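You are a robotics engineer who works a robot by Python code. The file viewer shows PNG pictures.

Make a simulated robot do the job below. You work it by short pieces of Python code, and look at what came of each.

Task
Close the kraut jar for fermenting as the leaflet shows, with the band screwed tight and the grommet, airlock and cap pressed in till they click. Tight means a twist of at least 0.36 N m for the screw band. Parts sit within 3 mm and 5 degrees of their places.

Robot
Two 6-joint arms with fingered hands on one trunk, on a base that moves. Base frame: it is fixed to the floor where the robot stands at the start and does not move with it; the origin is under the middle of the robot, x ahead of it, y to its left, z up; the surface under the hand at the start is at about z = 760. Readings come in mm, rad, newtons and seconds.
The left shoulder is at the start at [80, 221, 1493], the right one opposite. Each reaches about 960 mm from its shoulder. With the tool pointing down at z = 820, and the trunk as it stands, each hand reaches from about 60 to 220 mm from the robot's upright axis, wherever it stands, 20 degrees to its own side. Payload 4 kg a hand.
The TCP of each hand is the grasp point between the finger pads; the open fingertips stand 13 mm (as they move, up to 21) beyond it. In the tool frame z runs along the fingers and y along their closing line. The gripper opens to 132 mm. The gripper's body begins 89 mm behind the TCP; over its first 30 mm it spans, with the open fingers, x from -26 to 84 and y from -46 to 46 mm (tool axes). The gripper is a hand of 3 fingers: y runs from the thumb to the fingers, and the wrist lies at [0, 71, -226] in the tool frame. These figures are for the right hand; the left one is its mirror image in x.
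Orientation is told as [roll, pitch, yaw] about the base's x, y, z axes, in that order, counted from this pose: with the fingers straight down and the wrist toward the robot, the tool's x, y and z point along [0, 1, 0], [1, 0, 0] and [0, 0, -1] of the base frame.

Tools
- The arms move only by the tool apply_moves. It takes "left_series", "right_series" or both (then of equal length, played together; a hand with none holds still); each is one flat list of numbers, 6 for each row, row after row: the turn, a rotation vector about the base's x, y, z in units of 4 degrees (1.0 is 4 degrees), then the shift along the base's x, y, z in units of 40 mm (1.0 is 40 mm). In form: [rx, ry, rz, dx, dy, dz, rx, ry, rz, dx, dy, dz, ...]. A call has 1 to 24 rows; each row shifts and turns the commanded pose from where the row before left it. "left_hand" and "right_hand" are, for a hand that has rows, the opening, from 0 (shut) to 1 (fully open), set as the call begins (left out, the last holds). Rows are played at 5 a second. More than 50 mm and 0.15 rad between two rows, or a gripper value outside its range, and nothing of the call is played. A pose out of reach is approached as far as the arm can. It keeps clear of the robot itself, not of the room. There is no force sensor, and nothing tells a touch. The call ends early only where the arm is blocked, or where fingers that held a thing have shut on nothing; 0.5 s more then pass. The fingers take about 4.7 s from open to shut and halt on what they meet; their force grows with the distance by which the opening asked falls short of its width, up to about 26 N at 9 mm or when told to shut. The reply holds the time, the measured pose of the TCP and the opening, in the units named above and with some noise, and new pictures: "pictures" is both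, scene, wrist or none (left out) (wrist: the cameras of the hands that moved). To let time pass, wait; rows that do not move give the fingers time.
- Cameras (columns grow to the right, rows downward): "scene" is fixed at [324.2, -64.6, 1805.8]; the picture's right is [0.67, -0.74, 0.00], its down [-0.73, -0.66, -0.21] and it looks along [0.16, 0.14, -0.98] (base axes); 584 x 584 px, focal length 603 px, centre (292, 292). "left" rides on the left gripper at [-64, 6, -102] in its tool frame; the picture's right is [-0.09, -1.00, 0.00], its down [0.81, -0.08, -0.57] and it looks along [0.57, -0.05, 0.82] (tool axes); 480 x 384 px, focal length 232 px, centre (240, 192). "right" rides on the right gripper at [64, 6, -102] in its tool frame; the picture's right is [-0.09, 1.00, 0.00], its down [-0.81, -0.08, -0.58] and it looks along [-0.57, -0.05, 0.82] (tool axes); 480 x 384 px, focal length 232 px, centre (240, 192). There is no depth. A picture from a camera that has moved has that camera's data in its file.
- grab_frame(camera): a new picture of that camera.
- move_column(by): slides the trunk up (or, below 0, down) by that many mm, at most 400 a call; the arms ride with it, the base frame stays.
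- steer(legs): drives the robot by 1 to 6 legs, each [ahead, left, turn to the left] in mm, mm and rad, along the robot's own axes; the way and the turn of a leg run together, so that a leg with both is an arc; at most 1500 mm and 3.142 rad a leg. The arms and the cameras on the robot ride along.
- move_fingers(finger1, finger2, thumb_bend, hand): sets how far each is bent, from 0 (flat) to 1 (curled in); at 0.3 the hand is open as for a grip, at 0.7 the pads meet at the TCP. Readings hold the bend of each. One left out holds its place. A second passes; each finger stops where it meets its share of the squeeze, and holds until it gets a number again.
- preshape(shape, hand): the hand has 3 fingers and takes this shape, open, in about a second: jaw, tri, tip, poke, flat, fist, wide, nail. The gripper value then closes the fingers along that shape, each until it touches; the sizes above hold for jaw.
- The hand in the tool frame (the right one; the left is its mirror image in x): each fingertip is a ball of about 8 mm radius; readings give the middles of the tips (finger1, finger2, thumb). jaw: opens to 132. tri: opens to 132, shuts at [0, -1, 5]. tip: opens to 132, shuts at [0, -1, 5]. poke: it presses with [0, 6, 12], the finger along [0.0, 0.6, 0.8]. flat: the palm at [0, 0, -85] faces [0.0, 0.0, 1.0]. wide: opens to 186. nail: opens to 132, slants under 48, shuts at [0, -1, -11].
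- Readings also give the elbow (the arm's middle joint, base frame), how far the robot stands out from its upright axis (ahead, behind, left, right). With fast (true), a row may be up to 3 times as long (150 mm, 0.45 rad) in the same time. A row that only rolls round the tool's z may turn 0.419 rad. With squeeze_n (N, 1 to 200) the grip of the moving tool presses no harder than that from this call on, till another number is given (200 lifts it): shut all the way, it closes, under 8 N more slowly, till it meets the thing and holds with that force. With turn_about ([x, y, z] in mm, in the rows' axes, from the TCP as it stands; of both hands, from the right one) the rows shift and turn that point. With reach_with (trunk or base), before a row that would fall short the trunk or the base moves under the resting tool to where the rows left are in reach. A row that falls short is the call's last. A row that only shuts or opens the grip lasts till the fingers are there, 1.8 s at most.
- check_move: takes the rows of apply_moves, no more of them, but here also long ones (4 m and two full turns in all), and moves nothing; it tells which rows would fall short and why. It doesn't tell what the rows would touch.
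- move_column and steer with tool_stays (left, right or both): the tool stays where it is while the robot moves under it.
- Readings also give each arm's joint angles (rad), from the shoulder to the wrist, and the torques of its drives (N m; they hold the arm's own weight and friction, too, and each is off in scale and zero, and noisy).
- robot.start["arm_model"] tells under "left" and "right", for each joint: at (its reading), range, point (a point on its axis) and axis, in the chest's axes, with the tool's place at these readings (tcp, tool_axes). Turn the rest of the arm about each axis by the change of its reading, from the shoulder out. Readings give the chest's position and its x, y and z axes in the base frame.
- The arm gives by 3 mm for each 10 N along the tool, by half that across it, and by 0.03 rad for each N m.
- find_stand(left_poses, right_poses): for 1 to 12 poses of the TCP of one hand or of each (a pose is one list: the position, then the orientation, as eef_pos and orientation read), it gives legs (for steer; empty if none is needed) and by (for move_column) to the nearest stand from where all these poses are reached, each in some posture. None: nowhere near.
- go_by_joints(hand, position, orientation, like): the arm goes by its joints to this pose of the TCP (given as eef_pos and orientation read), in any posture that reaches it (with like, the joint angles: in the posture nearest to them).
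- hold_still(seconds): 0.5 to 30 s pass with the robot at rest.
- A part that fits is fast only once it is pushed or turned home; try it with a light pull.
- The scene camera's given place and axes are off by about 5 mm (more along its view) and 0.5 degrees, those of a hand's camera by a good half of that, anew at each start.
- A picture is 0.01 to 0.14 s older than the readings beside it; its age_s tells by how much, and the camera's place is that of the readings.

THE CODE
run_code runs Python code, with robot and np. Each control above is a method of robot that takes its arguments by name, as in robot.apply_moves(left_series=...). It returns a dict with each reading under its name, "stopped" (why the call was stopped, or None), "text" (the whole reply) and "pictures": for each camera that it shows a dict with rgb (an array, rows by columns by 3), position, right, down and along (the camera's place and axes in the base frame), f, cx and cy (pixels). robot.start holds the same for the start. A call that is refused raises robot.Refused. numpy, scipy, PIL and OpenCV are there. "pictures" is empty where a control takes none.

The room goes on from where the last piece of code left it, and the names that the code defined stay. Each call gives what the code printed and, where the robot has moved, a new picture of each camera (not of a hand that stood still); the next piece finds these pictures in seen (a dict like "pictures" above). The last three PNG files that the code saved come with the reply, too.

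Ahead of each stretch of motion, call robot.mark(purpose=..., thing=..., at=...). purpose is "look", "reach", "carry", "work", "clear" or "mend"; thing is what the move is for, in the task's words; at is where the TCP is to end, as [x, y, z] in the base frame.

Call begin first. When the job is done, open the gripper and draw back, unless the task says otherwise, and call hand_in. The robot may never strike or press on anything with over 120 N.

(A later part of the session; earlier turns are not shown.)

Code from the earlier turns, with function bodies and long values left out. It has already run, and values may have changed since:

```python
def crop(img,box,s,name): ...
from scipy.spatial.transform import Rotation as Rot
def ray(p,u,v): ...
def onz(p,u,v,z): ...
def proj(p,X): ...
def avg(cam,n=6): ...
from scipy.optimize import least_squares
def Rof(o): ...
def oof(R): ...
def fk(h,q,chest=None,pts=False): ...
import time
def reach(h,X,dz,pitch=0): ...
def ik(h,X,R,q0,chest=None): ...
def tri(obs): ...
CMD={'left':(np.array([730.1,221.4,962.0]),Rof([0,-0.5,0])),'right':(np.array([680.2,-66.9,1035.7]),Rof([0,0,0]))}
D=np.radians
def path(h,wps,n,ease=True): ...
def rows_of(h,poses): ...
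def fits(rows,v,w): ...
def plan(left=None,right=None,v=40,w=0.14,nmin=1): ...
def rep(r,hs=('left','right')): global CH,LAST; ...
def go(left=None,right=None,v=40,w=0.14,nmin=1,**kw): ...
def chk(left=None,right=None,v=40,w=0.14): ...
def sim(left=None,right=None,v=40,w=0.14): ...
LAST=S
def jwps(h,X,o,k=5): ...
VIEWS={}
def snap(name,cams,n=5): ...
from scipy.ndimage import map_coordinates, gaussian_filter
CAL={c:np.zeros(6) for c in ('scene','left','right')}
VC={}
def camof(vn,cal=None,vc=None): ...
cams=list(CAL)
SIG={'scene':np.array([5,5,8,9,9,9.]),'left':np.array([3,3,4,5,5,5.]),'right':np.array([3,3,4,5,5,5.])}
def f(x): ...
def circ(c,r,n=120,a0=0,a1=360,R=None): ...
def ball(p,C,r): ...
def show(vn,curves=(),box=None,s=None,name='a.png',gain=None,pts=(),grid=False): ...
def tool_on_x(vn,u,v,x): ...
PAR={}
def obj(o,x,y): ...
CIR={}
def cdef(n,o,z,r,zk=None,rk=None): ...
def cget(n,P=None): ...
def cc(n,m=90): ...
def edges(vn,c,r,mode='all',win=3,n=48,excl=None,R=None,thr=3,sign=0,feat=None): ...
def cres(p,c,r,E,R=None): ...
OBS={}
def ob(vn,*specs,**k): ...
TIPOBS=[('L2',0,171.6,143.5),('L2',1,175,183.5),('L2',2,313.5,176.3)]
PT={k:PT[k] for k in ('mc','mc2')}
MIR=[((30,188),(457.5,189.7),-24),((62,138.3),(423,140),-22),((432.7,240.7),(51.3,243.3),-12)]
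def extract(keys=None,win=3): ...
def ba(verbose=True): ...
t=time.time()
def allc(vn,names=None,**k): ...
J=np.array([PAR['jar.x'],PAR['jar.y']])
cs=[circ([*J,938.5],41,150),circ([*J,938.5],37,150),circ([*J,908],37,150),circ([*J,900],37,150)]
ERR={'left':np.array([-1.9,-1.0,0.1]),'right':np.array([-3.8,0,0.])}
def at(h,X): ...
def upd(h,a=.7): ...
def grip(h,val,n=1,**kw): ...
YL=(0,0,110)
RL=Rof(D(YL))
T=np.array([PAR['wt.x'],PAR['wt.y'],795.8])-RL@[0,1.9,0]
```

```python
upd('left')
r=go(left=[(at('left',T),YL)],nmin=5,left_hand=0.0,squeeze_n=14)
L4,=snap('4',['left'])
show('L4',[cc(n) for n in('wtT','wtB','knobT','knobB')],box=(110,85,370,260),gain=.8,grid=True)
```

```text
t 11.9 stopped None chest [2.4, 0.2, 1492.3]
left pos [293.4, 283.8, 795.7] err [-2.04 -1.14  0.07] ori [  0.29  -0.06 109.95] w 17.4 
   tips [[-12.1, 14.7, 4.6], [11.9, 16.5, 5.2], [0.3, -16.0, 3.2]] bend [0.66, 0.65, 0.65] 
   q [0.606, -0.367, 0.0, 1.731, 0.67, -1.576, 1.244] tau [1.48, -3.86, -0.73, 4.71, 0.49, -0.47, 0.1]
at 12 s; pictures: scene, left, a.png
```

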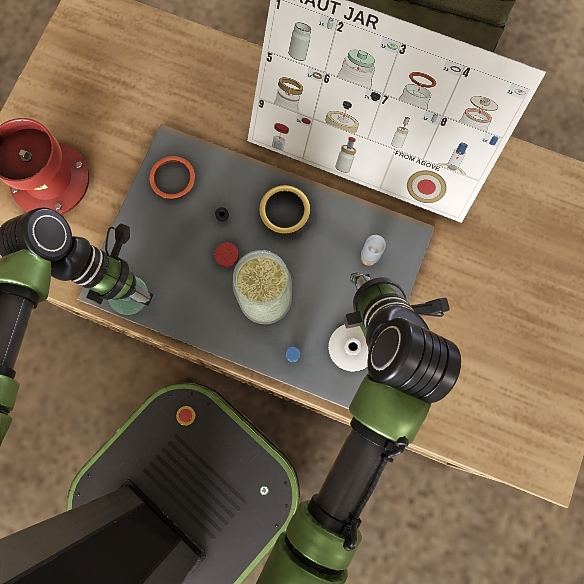

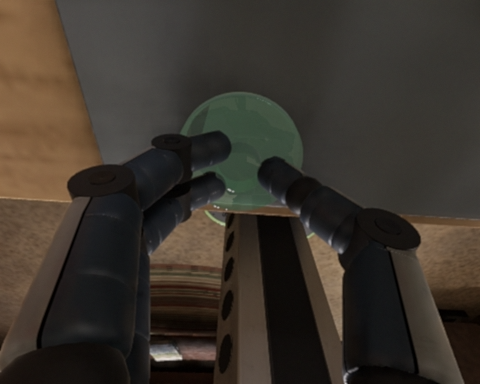

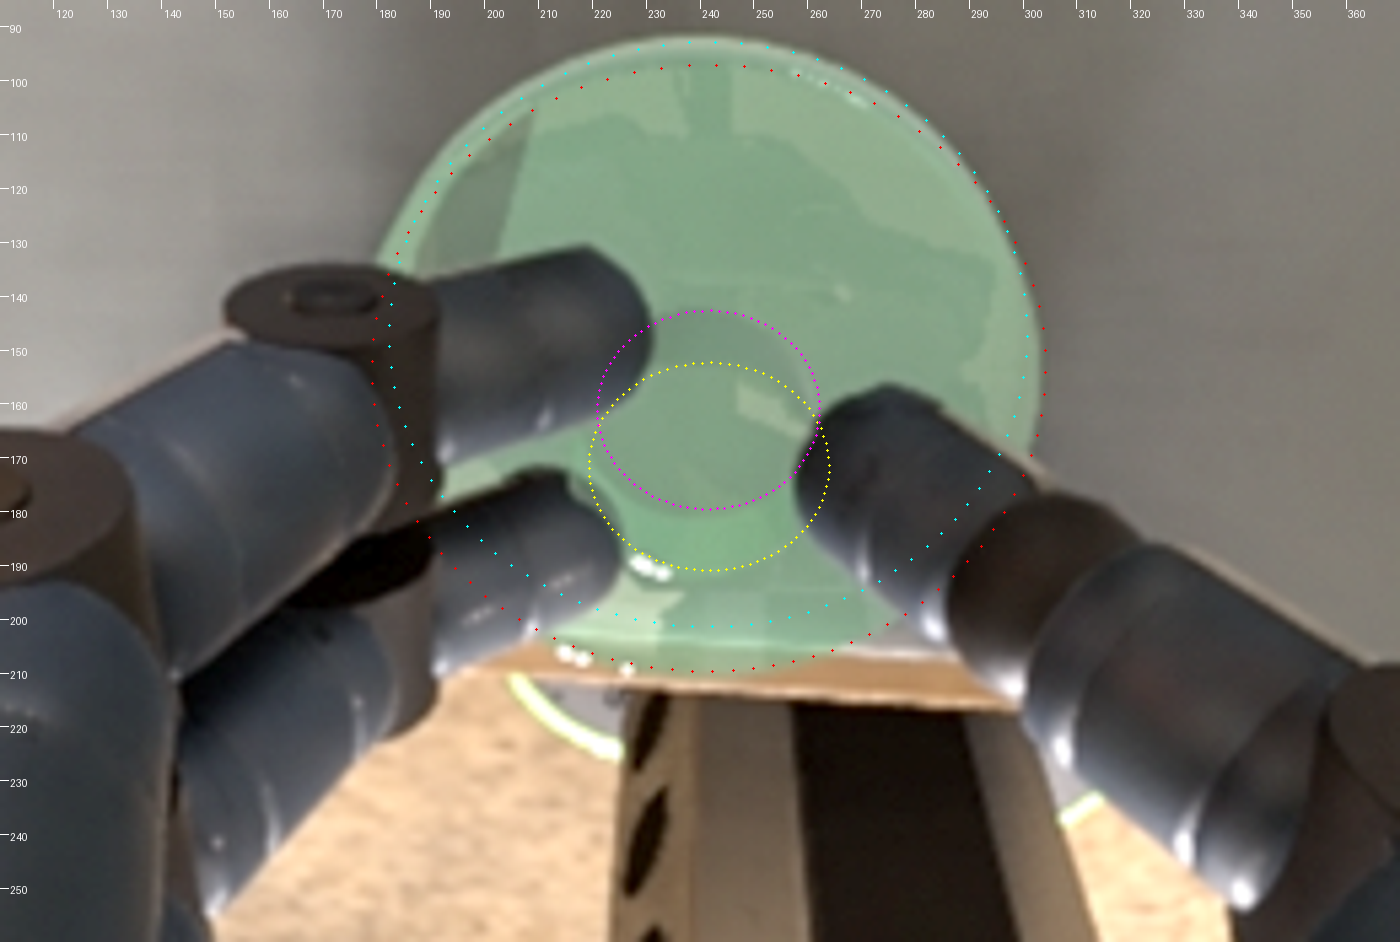

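```python
upd('left',.6)
T=np.array([*J,972])-RL@[0.8,2.5,0]
robot.mark(purpose='carry',thing='glass weight',at=[T[0],T[1],934])
c=CMD['left'][0]
r=go(left=[(c+[0,0,30],YL),((325,250,930),YL),((385,180,985),YL),(at('left',T),YL)],v=32)
S5,L5,R5=snap('5',['scene','left','right'])
def held(vn,t): p=VIEWS[vn]; return p['X']+p['R']@np.array(t,float)
jr=[circ([*J,938.5],41,150),circ([*J,938.5],37.2,150)]
cs=jr+[circ(held('L5',[.8,2.5,14]),34.3),circ(held('L5',[.8,2.5,24]),34.3)]
show('L5',cs,box=(140,65,340,235),gain=.8,grid=True)
show('R5',cs,box=(90,270,220,384),gain=.8,grid=True,name='b.png')
```

```text
t 13.0 stopped stopped in row 4 (left hand): the held thing left the tool; the commanded pose is now the measured one chest [2.4, 0.1, 1492.3]
left pos [300.2, 271.9, 878.1] err [-151.46  168.27  -93.79] ori [  0.06  -0.17 110.01] w 0.3 
   tips [[-12.1, 7.7, 5.1], [12.3, 7.8, 5.0], [0.0, -7.6, 3.8]] bend [0.7, 0.7, 0.71] 
   q [0.541, -0.41, 0.0, 2.004, 0.689, -1.712, 1.438] tau [2.05, -4.67, -0.17, 5.97, 0.47, -0.44, 0.08]
time_s: 13.0
left_eef_pos: [300.2, 271.9, 878.1]
left_orientation: [0.001, -0.003, 1.92]
left_width: 0.3
left_shape: jaw
left_bend: [0.7, 0.7, 0.71]
left_fingertips: [[-12.1, 7.7, 5.1], [12.3, 7.8, 5.0], [0.0, -7.6, 3.8]]
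left_joint angles: [0.541, -0.41, 0.0, 2.004, 0.689, -1.712, 1.438]
left_joint torques: [2.05, -4.67, -0.17, 5.97, 0.47, -0.44, 0.08]
left_elbow: [-17.1, 161.8, 1134.3]
right_eef_pos: [495.5, -62.8, 940.9]
right_orientation: [-0.003, -0.003, -2.18]
right_width: 131.8
right_shape: jaw
right_bend: [0.3, 0.3, 0.3]
right_fingertips: [[10.8, 73.9, 5.0], [-12.1, 74.1, 4.0], [0.0, -75.2, 3.9]]
right_joint angles: [-0.258, 0.023, 0.0, 1.799, 0.449, -1.286, 2.433]
right_joint torques: [3.02, 10.03, 0.15, 7.81, 0.37, 0.22, -0.09]
right_elbow: [127.4, -206.6, 1116.5]
left joints allow a turn about the tool's z of: [0.524, 0.0]
trunk travel left (down, up): [-745.0, 95.0]
robot x, y, heading: [-0.3, -1.6, -0.0]
stands out: [571.0, 290.0, 405.0, 308.0]
chest position: [2.4, 0.1, 1492.3]
chest axes: [[1.0, 0.0, -0.0012], [0.0, 1.0, -0.0002], [0.0012, 0.0002, 1.0]]
stopped in row 4 (left hand): the held thing left the tool; the commanded pose is now the measured one
at 13 s; pictures: scene, left, a.png, b.png
```

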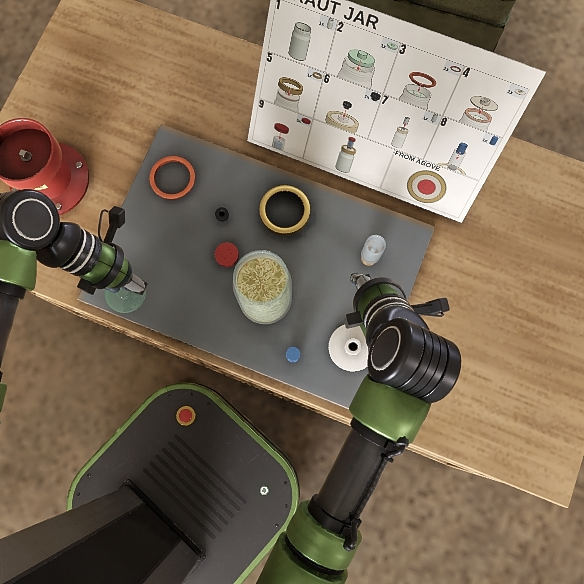

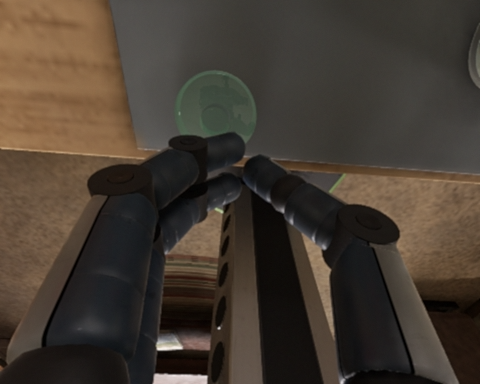

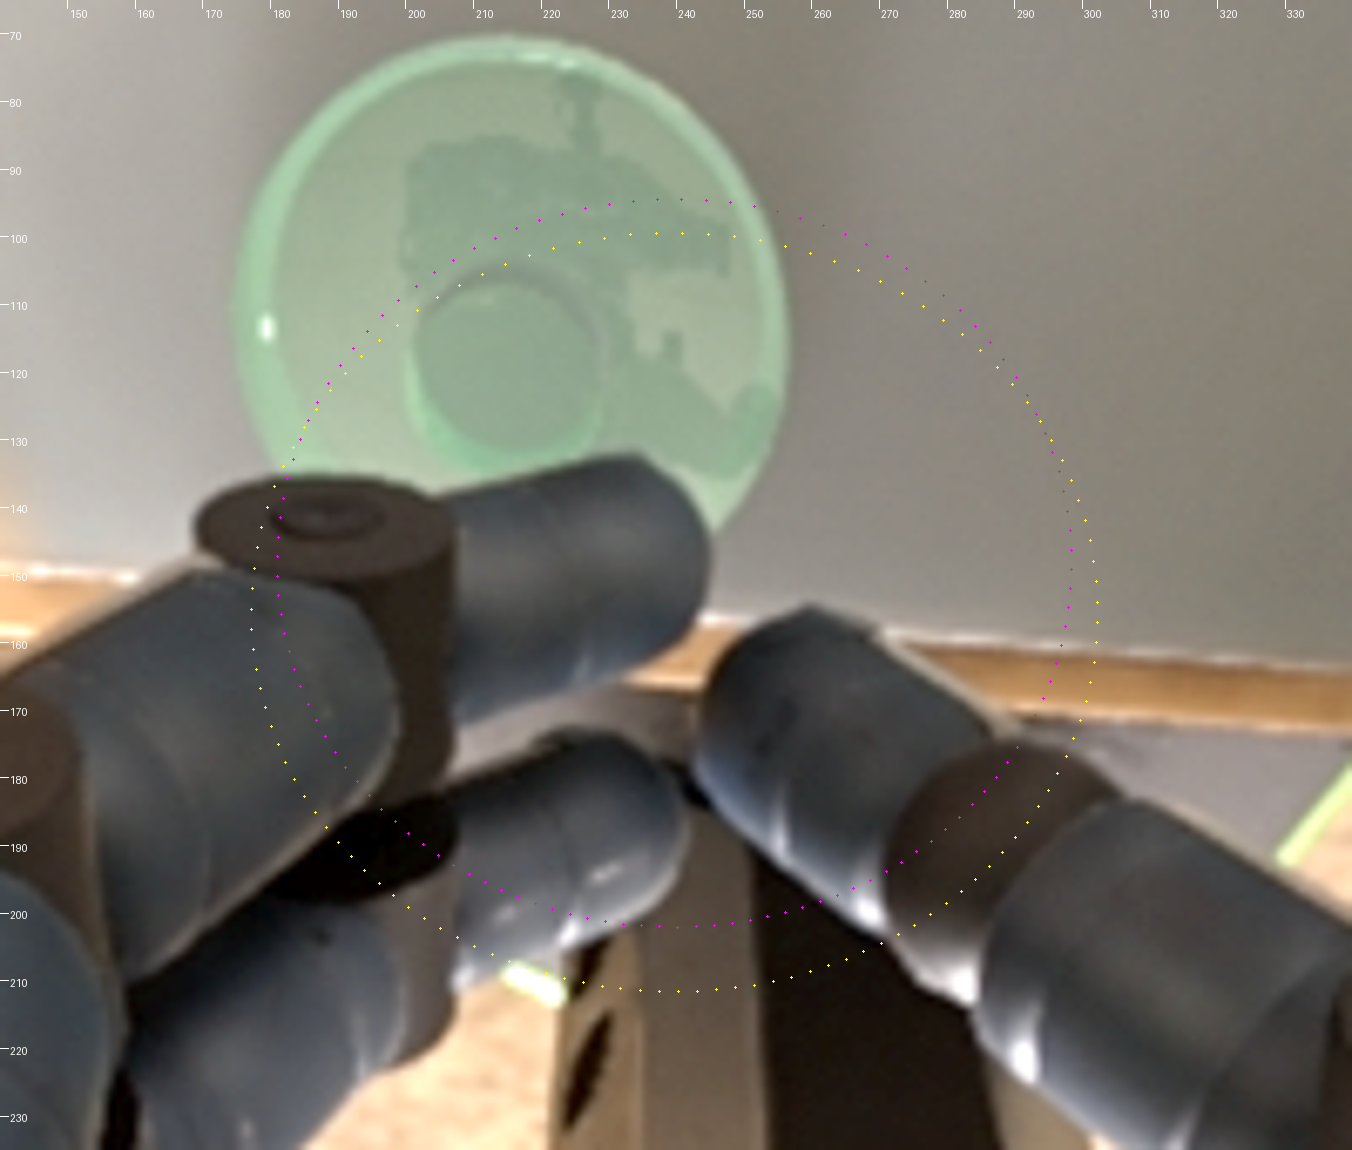

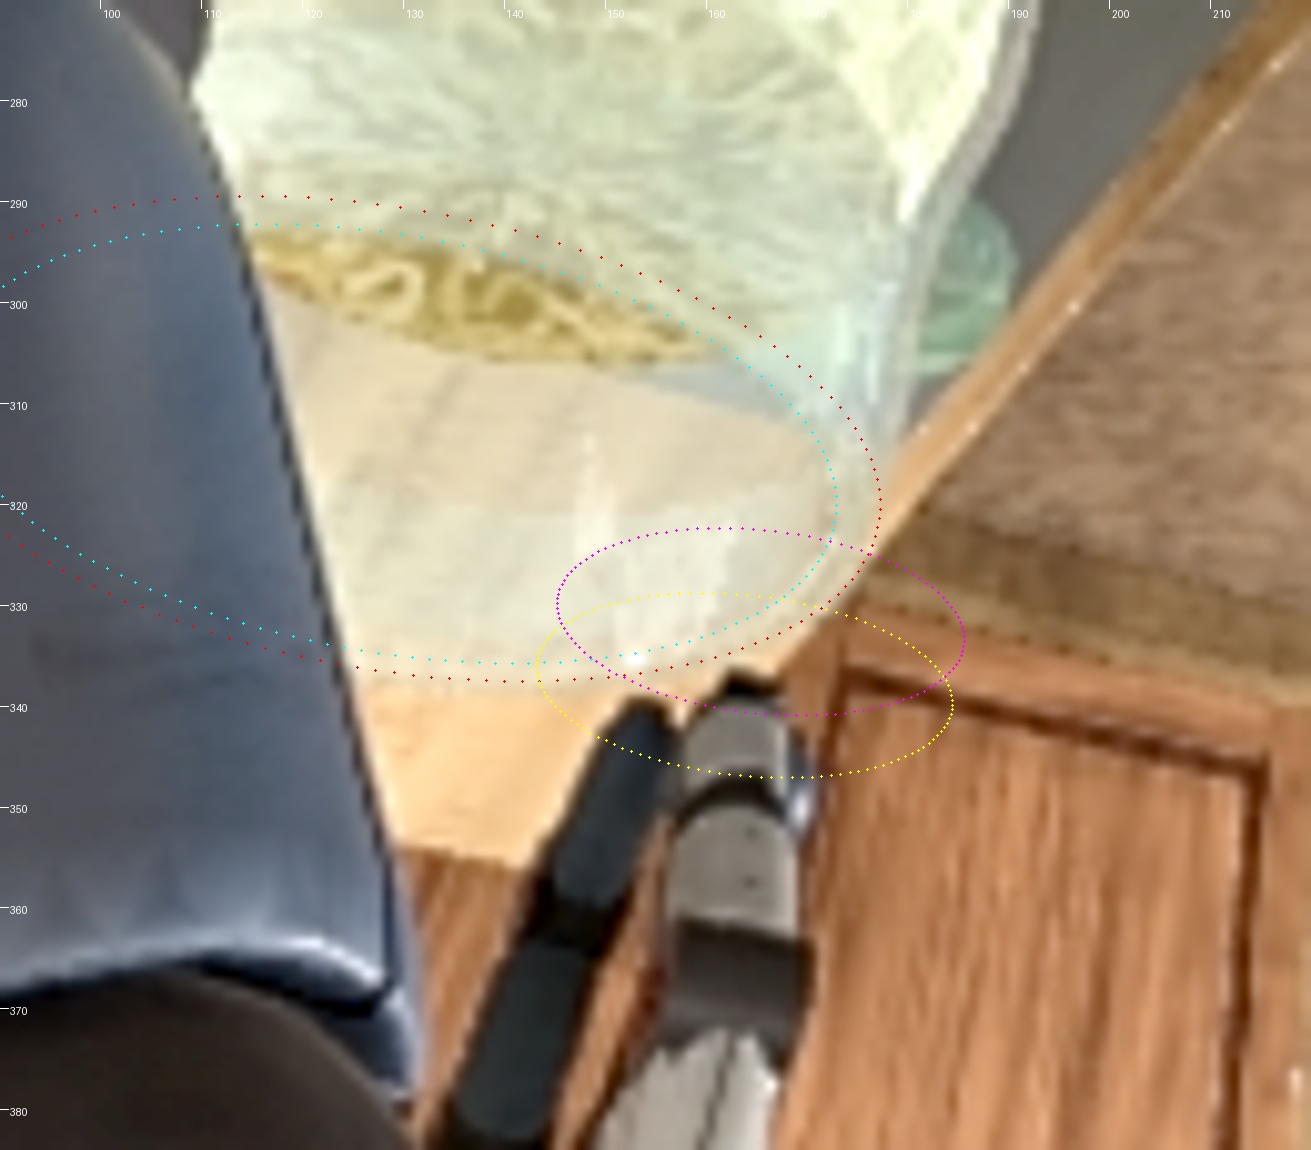

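```python
CMD['left']=(np.array(LAST['left_eef_pos']),Rof(LAST['left_orientation']))
ob('L3','wtT:far','wtB:near',excl=lambda u,v:(u<208 and v>124) or (u>284 and v>154)); ob('L3','knobT','knobB',win=2,thr=1.5)
ob('L2','knobT','knobB',win=2,thr=1.5)
obj('w2',*onz(camof('L5'),214.5,118,781.5)[:2]); print(PAR['w2.x'],PAR['w2.y'])
CIR['wtB']=('wt.x','wt.y','wtB.z','wtT.r');PAR['wtB.z']=771
CIR['knobB']=('wt.x','wt.y','knobB.z','knobT.r');PAR['knobB.z']=781.5
for n in ('wtT','wtB','knobT','knobB'): CIR[n+'2']=('w2.x','w2.y')+CIR[n][2:]
ob('L5','wtT2:far','wtB2:near',excl=lambda u,v:v>130); ob('L5','knobT2','knobB2',win=2,thr=1.5,excl=lambda u,v:v>133)
extract(lambda v,n:v in('L2','L3','L5'),win=3);ba(False);extract(lambda v,n:v in('L2','L3','L5'),win=2);ba()
allc('L3',['wtT','wtB','knobT','knobB'],box=(165,85,315,220),gain=.8)
allc('L5',['wtT2','wtB2','knobT2','knobB2'],box=(165,60,270,160),gain=.8,name='b.png')
p=camof('R5');l=VIEWS['L5']
show('R5',[ball(p,l['X']+l['R']@t,8) for t in l['tips']],box=(130,320,190,384),gain=.8,grid=True,name='c.png')
```

```text
288.8617200352345 293.2486209986176
scene [ 2.47  0.79 -0.49 -2.92  1.28  0.52]
left [-1.78  2.05  2.68  0.09  0.38  2.92]
right [ 0.42  1.39  3.27  0.71 -7.87 -1.99]
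{'L1': [0.0, 0.1, 0.2, -0.6, 0.1, 0.4], 'L2': [0.1, -0.1, -0.1, 0.7, 0.5, 0.1], 'L3': [-0.2, 0.1, 0.1, -0.5, -0.9, -0.3], 'L5': [0.0, -0.1, 0.1, 0.3, 0.1, 0.1], 'R0': [0.2, 0.1, -0.0, -0.5, -0.2, -0.4], 'R1': [-0.1, 0.2, -0.1, 0.0, -1.0, 0.1]}
air.x=625.2(0.5), air.y=17.8(0.5), airT.r=16.9(0.2), airT.z=856.5(1.0), band.x=587.9(0.5), band.y=185.7(0.4), bandI.r=34.4(0.1), bandT.r=45.0(0.1), bandT.z=791.1(1.0), bossT.r=14.0(0.1), bossT.z=789.7(1.3), cap.x=460.2(0.5), cap.y=208.3(0.4), capT.r=21.1(0.2), capT.z=782.3(1.1), flo.x=406.6(0.6), flo.y=2.2(0.5), floT.r=11.5(0.1), floT.z=806.1(1.1), gask.x=499.6(0.6), gask.y=381.5(0.6), gaskI.r=32.6(0.2), gaskT.r=41.2(0.2), gaskT.z=778.6(1.3), grom.x=507.5(0.5), grom.y=264.1(0.4), gromH.r=4.8(0.1), gromT.r=11.8(0.3), gromT.z=786.5(1.1), jar.x=447.9(0.7), jar.y=104.3(0.6), jarT.r=41.2(0.5), jarT.z=938.4(0.9), knobB.z=782.6(1.0), knobT.r=11.8(0.1), knobT.z=793.9(0.9), lid.x=484.9(0.6), lid.y=-63.8(0.5), lidH.r=7.5(0.2), lidT.r=41.1(0.1), lidT.z=779.7(1.2), mat=774.2(1.2), mc.x=413.1(1.3), mc.y=-154.9(1.0), mc.z=769.5(2.6), mc2.x=227.4(1.6), mc2.y=349.7(1.3), mc2.z=765.5(2.6), w2.x=289.8(0.8), w2.y=292.4(0.7), wt.x=292.0(0.6), wt.y=285.0(0.4), wtB.z=773.0(1.1), wtT.r=34.5(0.2), wtT.z=781.4(1.1)
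S1/gaskB n19 -0.56/0.27; S0/capB n10 -0.55/0.48; L1/wtT n21 -0.13/0.74; L1/jarT n22 0.10/0.75; L1/knobB n15 0.26/0.66; L2/wtT n30 0.01/0.50; L2/knobT n47 0.08/0.70; R0/airT n12 0.50/0.47; R1/floB n19 -0.20/0.51; R1/jarT n11 -0.48/0.77; L3/wtT n11 0.16/0.66; L3/knobT n40 0.02/0.59; L3/knobB n47 -0.10/0.55; L5/knobT2 n29 0.41/0.80; L5/knobB2 n45 -0.01/0.65; L2/tip0 n2 -0.42/0.30; mir/-22 n2 -0.37/0.54
at 13 s; pictures: a.png, b.png, c.png
```

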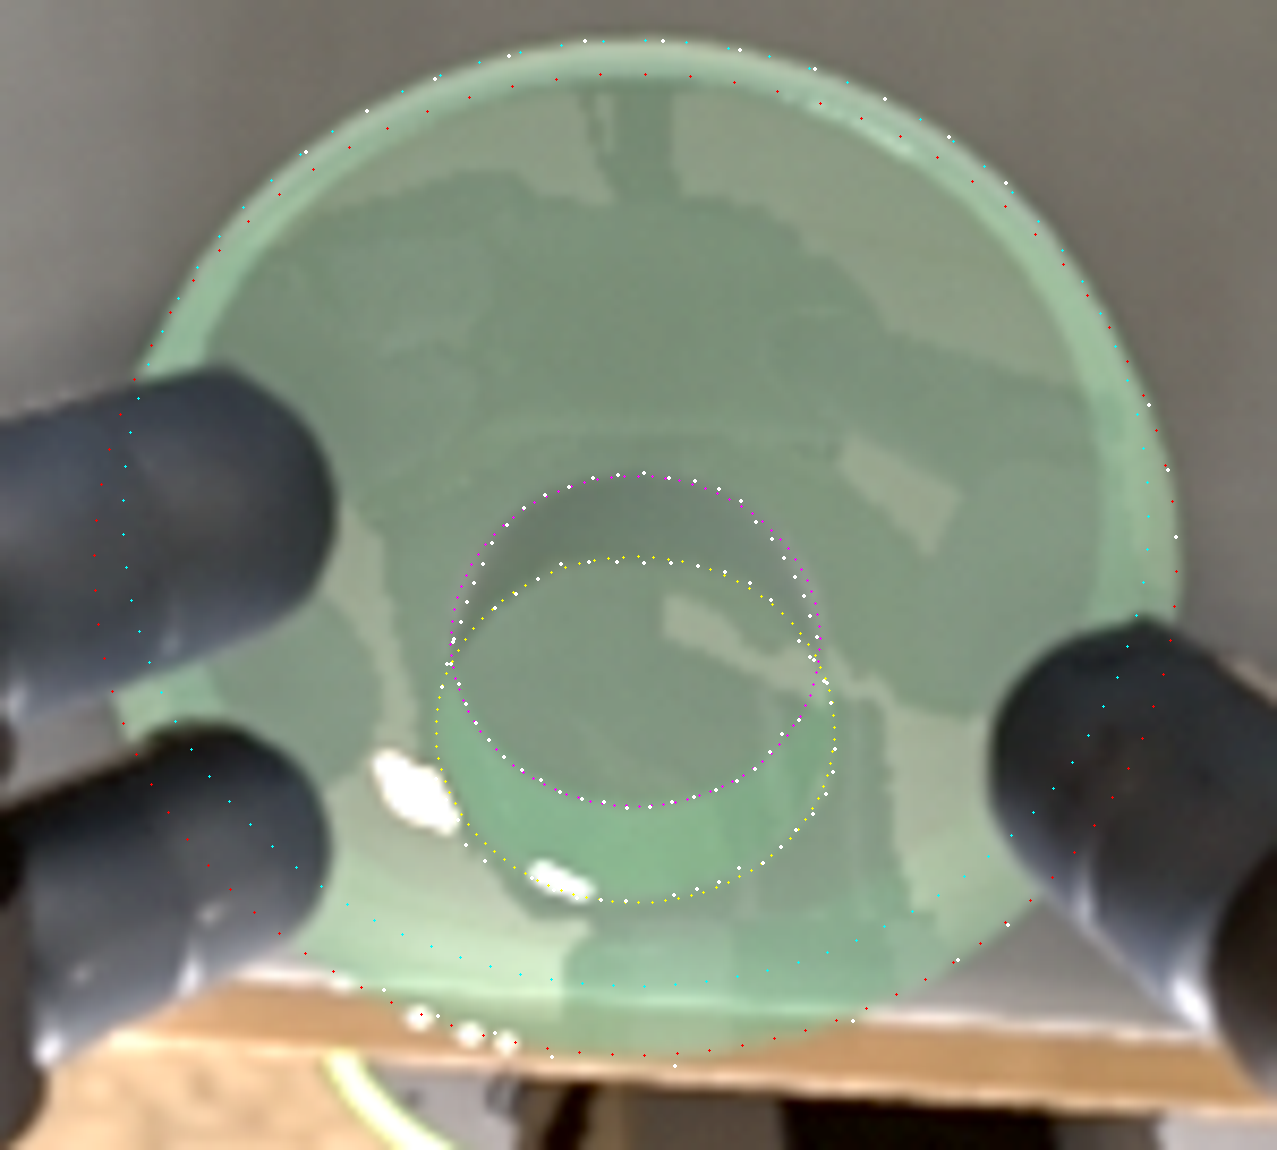

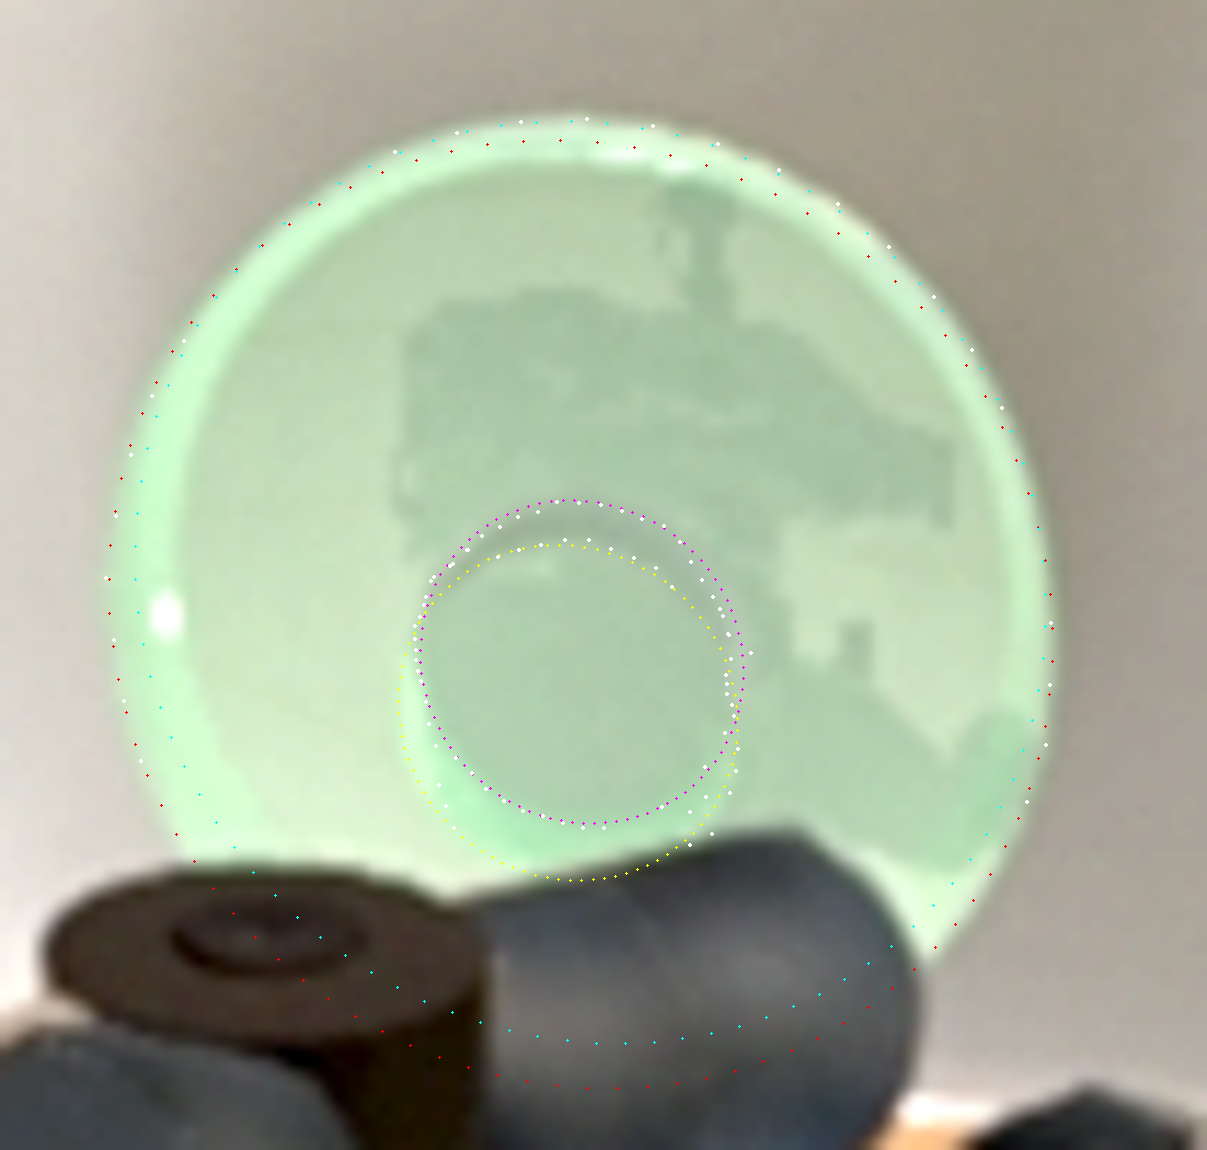

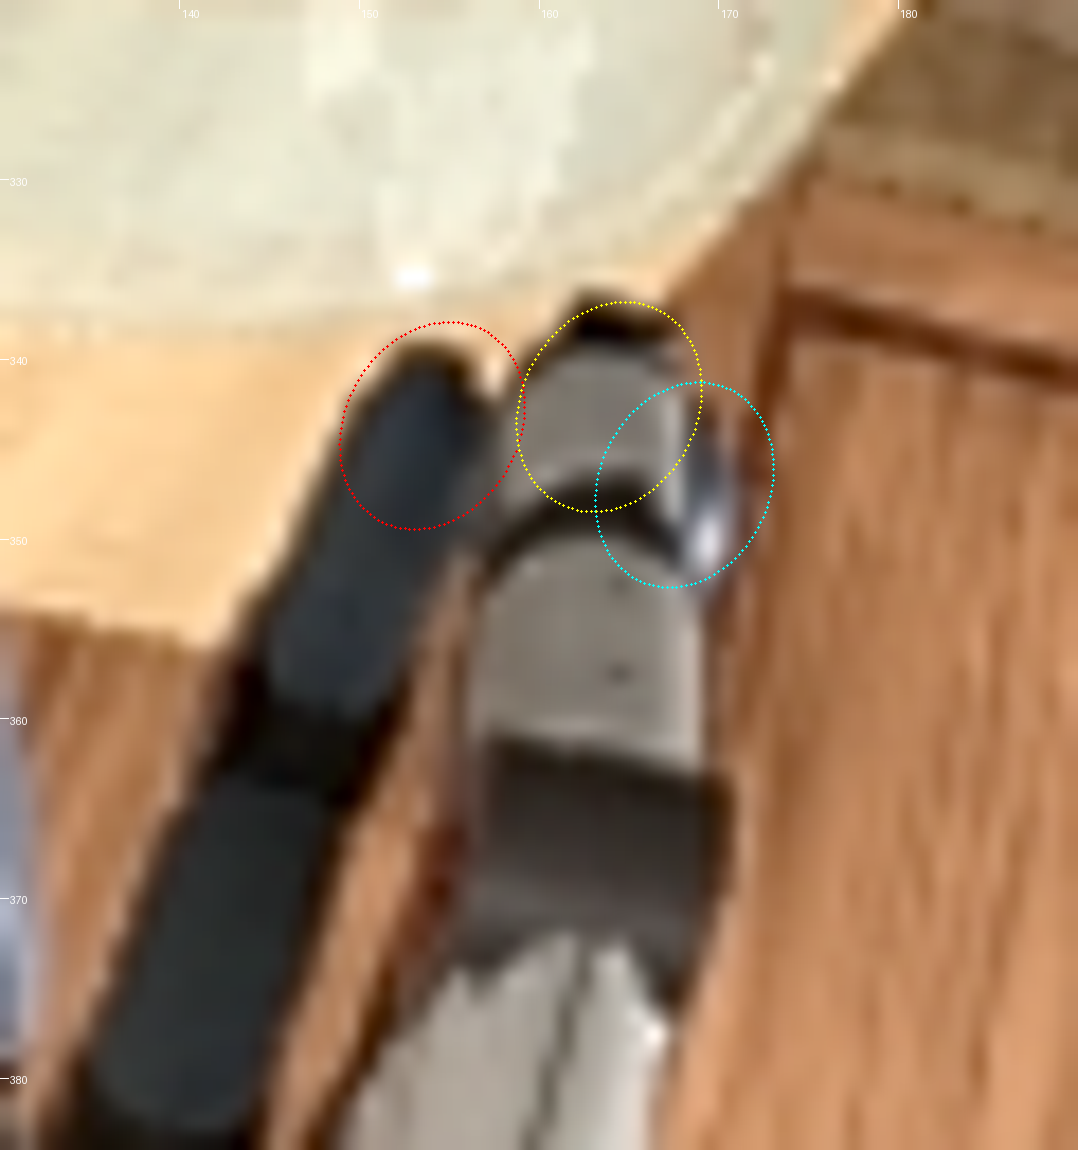

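```python
def go(left=None,right=None,v=40,w=0.14,nmin=1,**kw):
    PS,RW=plan(left,right,v,w,nmin)
    r=robot.apply_moves(**{h+'_series':RW[h] for h in RW},**kw)
    for h in PS: CMD[h]=PS[h][-1]
    rep(r,list(PS))
    if r['stopped']:
        print(r['text'])
        if 'now the measured' in r['stopped']:
            for h in PS: CMD[h]=(np.array(r[h+'_eef_pos']),Rof(r[h+'_orientation']))
        raise Exception('stopped')
    return r
def tilt(yaw,ax=0,ay=0):
    R=Rof([0,0,D(yaw)])@Rot.from_rotvec(D(np.array([ax,ay,0.]))).as_matrix(); return tuple(np.degrees(oof(R)))
YW=tilt(110,-1.5); RW_=Rof(D(YW)); print(YW,RW_@[0,-16,3.5],RW_@[0,16,5])
T=np.array([PAR['w2.x'],PAR['w2.y'],788.0])-RW_@[0,1.9,5]
robot.mark(purpose='mend',thing='glass weight',at=T.tolist())
r=go(left=[(at('left',T+[0,0,25]),YW),(at('left',T+[0,0,6]),YW),(at('left',T),YW)],v=15,left_hand=0.27)
print(T)
L6,=snap('6',['left'])
show('L6',[cc(n+'2') for n in('wtT','wtB','knobT','knobB')],box=(150,85,330,240),gain=.8,grid=True)
```

```text
(np.float64(-6.3611093629270335e-15), np.float64(-1.5000000000000084), np.float64(110.0)) [  5.44 -14.94  -3.92] [-5.52 15.15 -4.58]
t 15.2 stopped None chest [1.8, -0.4, 1492.4]
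left pos [293.0, 292.3, 794.6] err [0.07 0.53 1.76] ori [  0.06  -1.15 110.01] w 36.0 
   tips [[-12.1, 25.9, 4.9], [11.5, 25.8, 4.9], [-0.5, -26.6, 3.0]] bend [0.59, 0.59, 0.59] 
   q [0.613, -0.36, 0.0, 1.728, 0.649, -1.576, 1.239] tau [1.2, -4.75, -1.31, 3.07, -0.11, -0.28, 0.0]
[290.51 290.46 792.95]
at 16 s; pictures: scene, left, a.png
```

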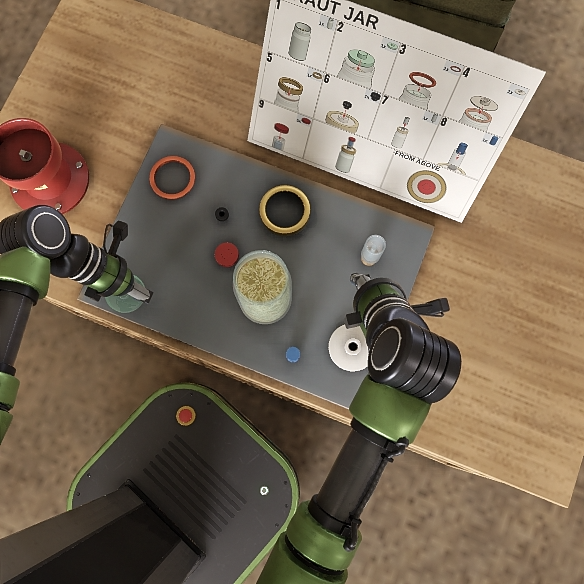

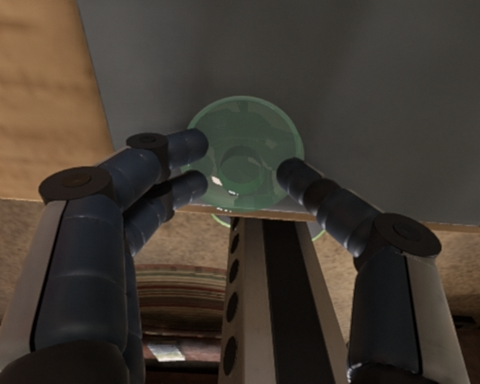

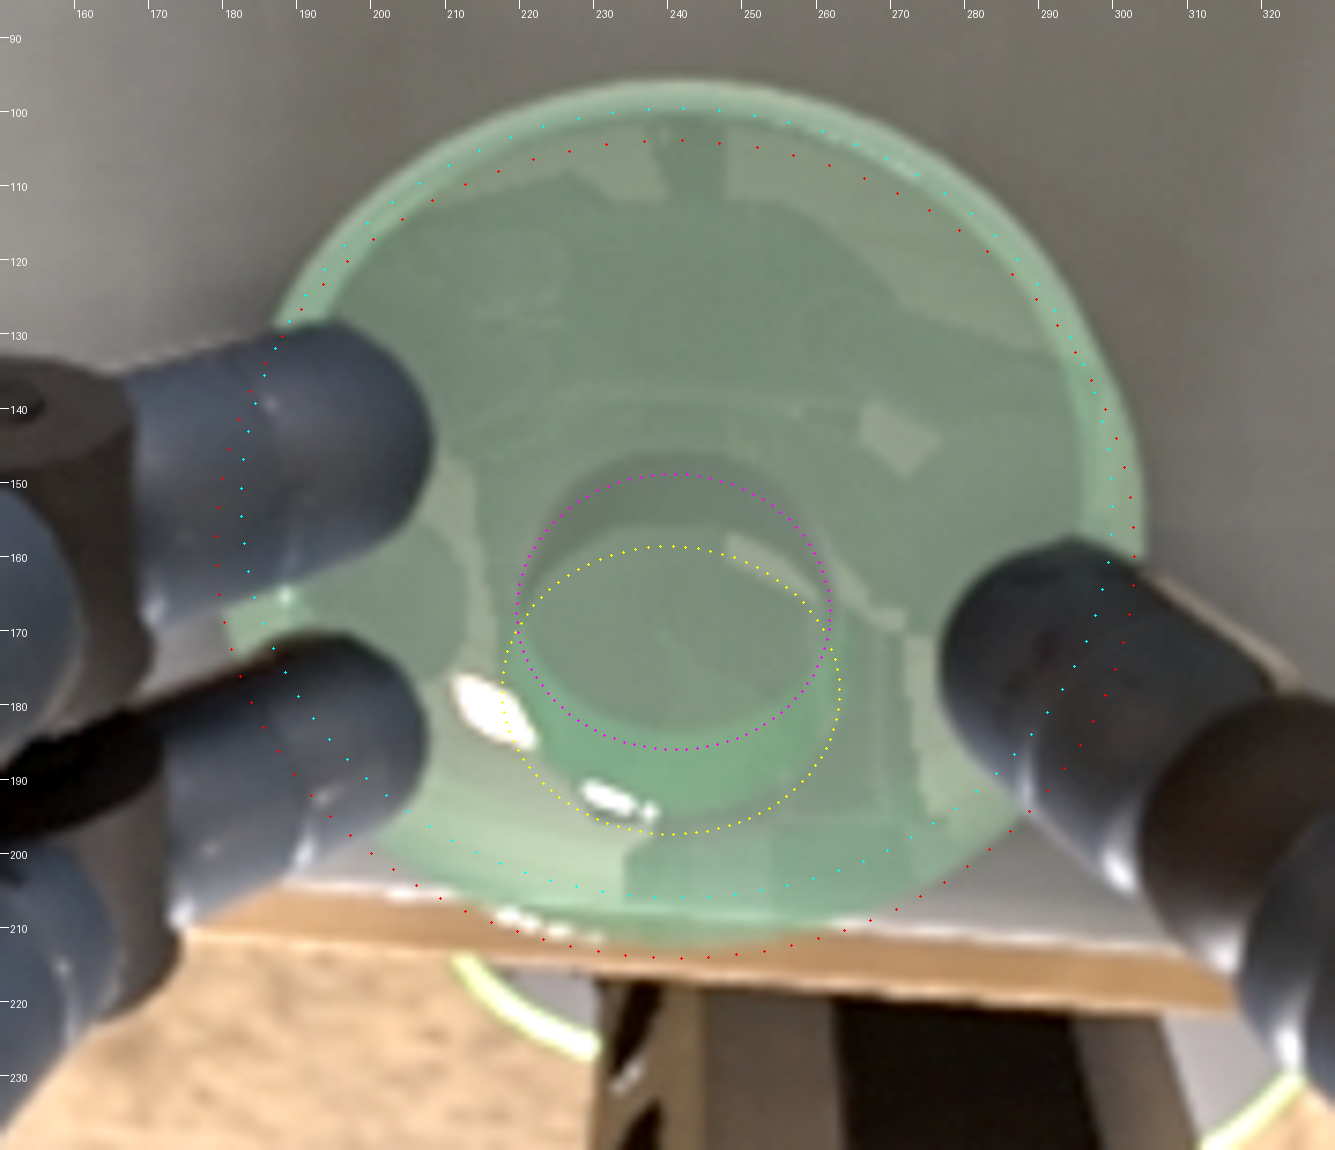

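```python
ERR['left']=np.array([-0.3,0.2,0.])
r=grip('left',0.0,squeeze_n=12)
c=CMD['left'][0]
T=np.array([*J,972])-RW_@[0.8,2.5,15]*[1,1,0]
robot.mark(purpose='carry',thing='glass weight',at=[T[0],T[1],933])
r=go(left=[(c+[0,0,7],YW),(c+[3,0,16],YW)],v=5)
L7,=snap('7',['left'])
def hcirc(vn,t,r,Rt=None):
    p=VIEWS[vn]; return circ(held(vn,t),r)
show('L7',[hcirc('L7',[1,2.2,z],r) for z,r in ((13.2,34.5),(21.6,34.5),(0.7,11.8),(12,11.8))],box=(150,85,330,240),gain=.8,grid=True)
```

```text
t 18.2 stopped None chest [2.1, -0.2, 1492.3]
left pos [293.4, 292.2, 794.4] err [0.47 0.43 1.56] ori [  0.11  -1.26 109.84] w 16.2 
   tips [[-11.6, 12.8, 5.6], [12.3, 16.1, 5.0], [-0.1, -16.7, 2.5]] bend [0.67, 0.65, 0.64] 
   q [0.611, -0.36, 0.0, 1.73, 0.649, -1.574, 1.241] tau [0.74, -5.18, -1.07, 3.11, -0.42, -0.24, 0.14]
t 19.4 stopped None chest [2.6, 0.3, 1492.3]
left pos [296.9, 293.2, 807.0] err [ 0.97  1.43 -1.84] ori [  0.06  -1.38 110.07] w 16.7 
   tips [[-11.6, 12.8, 5.6], [12.3, 16.1, 5.0], [-0.1, -16.7, 2.5]] bend [0.67, 0.65, 0.64] 
   q [0.599, -0.361, 0.0, 1.77, 0.648, -1.597, 1.274] tau [1.05, -3.34, -0.28, 5.18, 0.48, -0.55, 0.17]
at 19 s; pictures: scene, left, a.png
```

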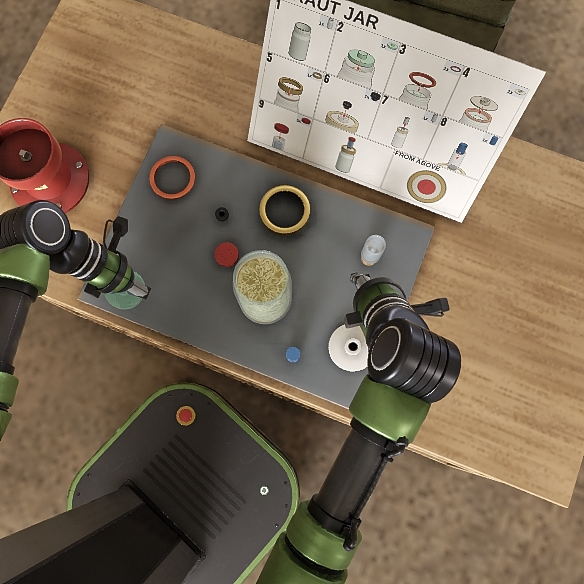

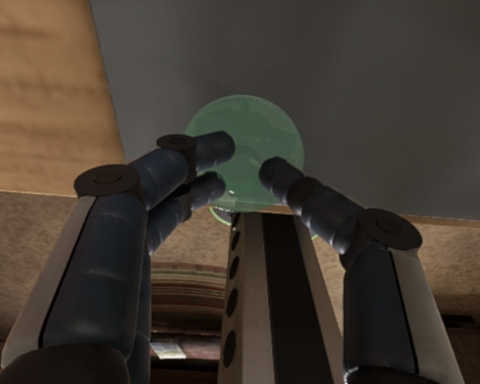

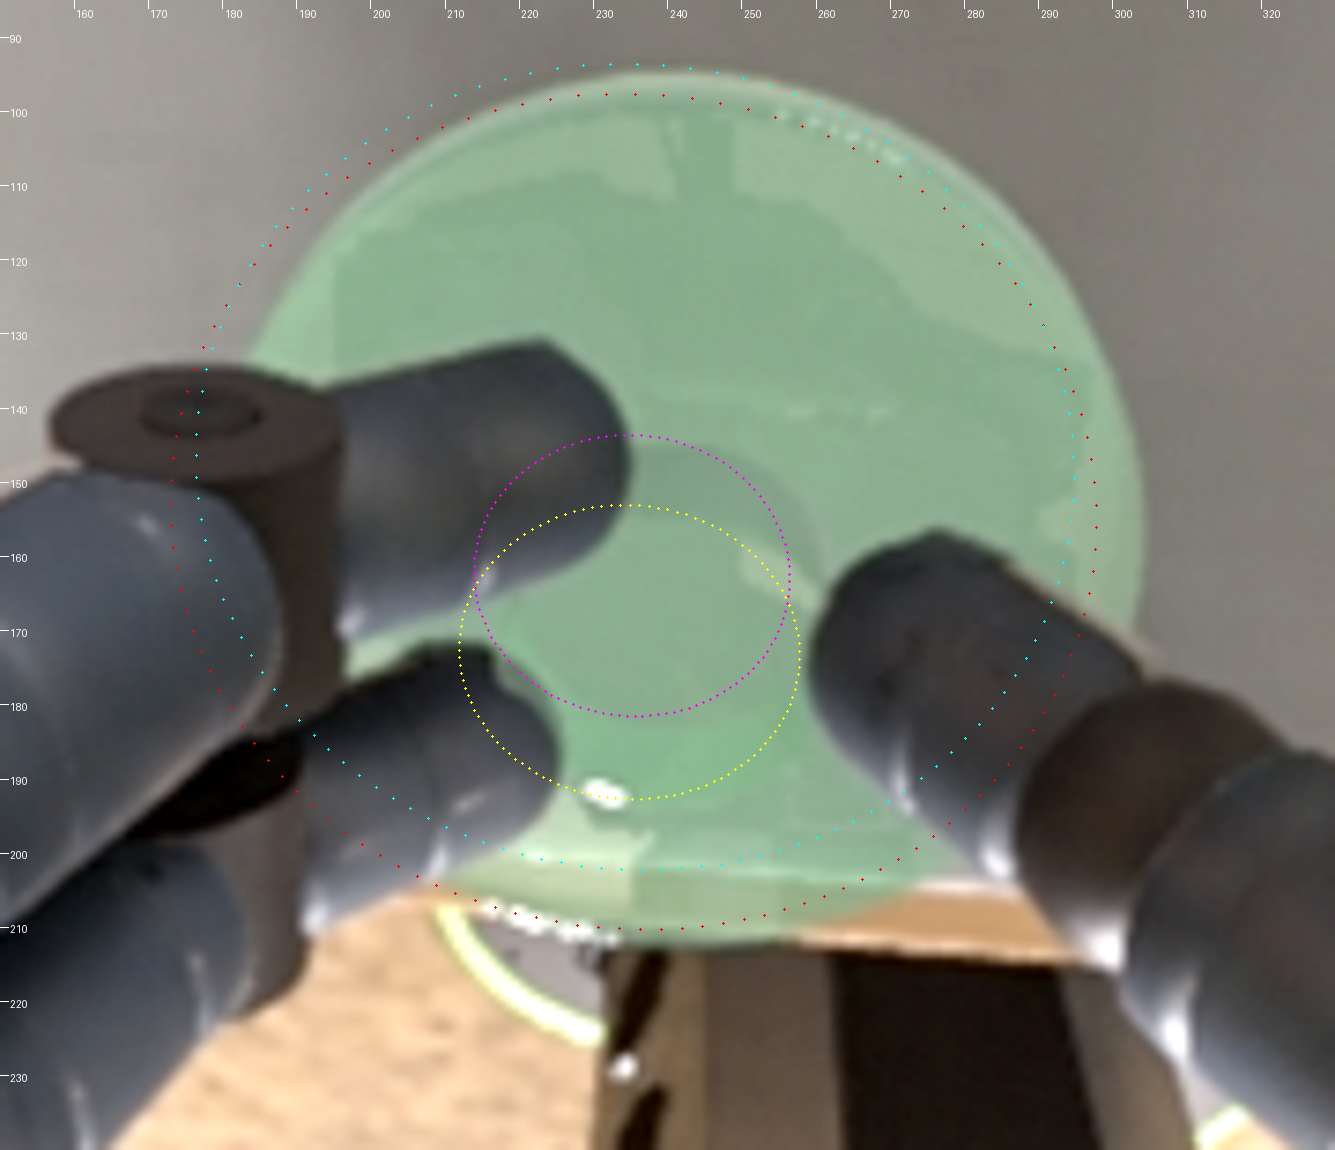

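```python
for vn,p in VIEWS.items():
    if p['cam']!='scene': print(vn,p['R'].T@(p['position']-p['X']),100*p['R'].T@p['along'],100*p['R'].T@p['right'])
def fitobj(specs,c0,tiltfree=False,zfix=False,wins=(5,3,2),R0=None,verbose=True):
    """specs: list of (view, dz, r, mode, kwargs); c0: origin in base frame"""
    x=np.r_[np.array(c0,float),0,0]; R0=np.eye(3) if R0 is None else R0; z0=x[2]
    Rx=lambda x:Rot.from_rotvec([x[3]/57.3,x[4]/57.3,0]).as_matrix()@R0
    for w_ in wins:
        E=[]
        for vn,dz,r,m,kw in specs:
            kw=dict(kw); kw['win']=min(w_,kw.get('win',99))
            E.append(edges(vn,x[:3]+Rx(x)@[0,0,dz],r,m,R=Rx(x),**kw))
        cm={s[0]:camof(s[0]) for s in specs}
        def f(x,det=False):
            R=Rx(x); res=[cres(cm[s[0]],x[:3]+R@[0,0,s[1]],s[2],e,R) for s,e in zip(specs,E) if len(e)]
            if det: return res
            return np.r_[np.concatenate(res),x[3:]*(.03 if tiltfree else 100),(x[2]-z0)*(100 if zfix else .01)]
        x=least_squares(f,x,loss='cauchy',f_scale=max(.5,w_/4)).x
    if verbose: print('fit',x,[(len(e),round(float(np.median(e)),2),round(float(np.std(e)),2)) for e in f(x,True)])
    R=Rx(x)
    return dict(c=x[:3],R=R,tilt=x[3:],curves=[circ(x[:3]+R@[0,0,s[1]],s[2],R=R) for s in specs],E={vn:np.concatenate([e for s,e in zip(specs,E) if s[0]==vn]) for vn in cm})
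def intool(vn,c): p=VIEWS[vn]; return p['R'].T@(c-p['X'])
exw=lambda u,v:(u<212 and v>130) or (u>275 and v>164)
for vn in ('L4','L6','L7'):
    F=fitobj([(vn,0,34.5,'far',dict(excl=exw,n=90)),(vn,-8.4,34.5,'near',dict(excl=exw,n=90))],held(vn,[1,0,13.5])); print(vn,intool(vn,F['c']))
show('L7',F['curves'],pts=F['E']['L7'],box=(150,85,330,240),gain=.8)
```

```text
L0 [ -64.46    4.19 -102.54] [57.52 -5.34 81.62] [ -9.3  -99.57   0.03]
R0 [  64.6     5.8  -101.87] [-57.25  -5.17  81.83] [-9.09 99.59 -0.06]
L1 [ -64.12    5.62 -102.36] [57.3  -5.29 81.78] [ -9.19 -99.57   0.  ]
R1 [  64.1     6.46 -102.67] [-57.28  -5.39  81.8 ] [-9.31 99.57  0.05]
L2 [ -63.12    6.09 -101.56] [57.34 -5.44 81.75] [ -9.3  -99.57  -0.11]
L3 [ -64.12    5.51 -100.75] [57.17 -5.4  81.86] [ -9.42 -99.56   0.  ]
L4 [ -62.59    6.88 -102.01] [57.3  -5.32 81.78] [ -9.45 -99.56   0.14]
L5 [ -63.85    6.71 -101.04] [57.41 -5.37 81.71] [ -9.23 -99.58  -0.07]
R5 [  63.82    6.41 -102.07] [-57.38  -5.33  81.73] [-9.22 99.57  0.01]
L6 [ -63.83    5.61 -102.69] [57.24 -5.13 81.84] [ -9.05 -99.59   0.09]
L7 [ -63.58    3.7  -103.3 ] [57.36 -5.24 81.75] [ -9.19 -99.58   0.07]
fit [292.33 287.05 786.57  -0.     0.  ] [(20, -0.28, 1.03), (21, 0.11, 0.34)]
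L4 [-0.15  3.41  9.13]
fit [291.83 293.05 783.12  -0.     0.  ] [(21, -0.1, 1.08), (21, 0.01, 0.15)]
L6 [ 0.83  0.88 11.5 ]
fit [296.34 292.34 795.96   0.     0.  ] [(22, -0.08, 0.63), (21, 0.01, 0.12)]
L7 [ 0.81 -0.88 11.03]
at 19 s; pictures: a.png
```

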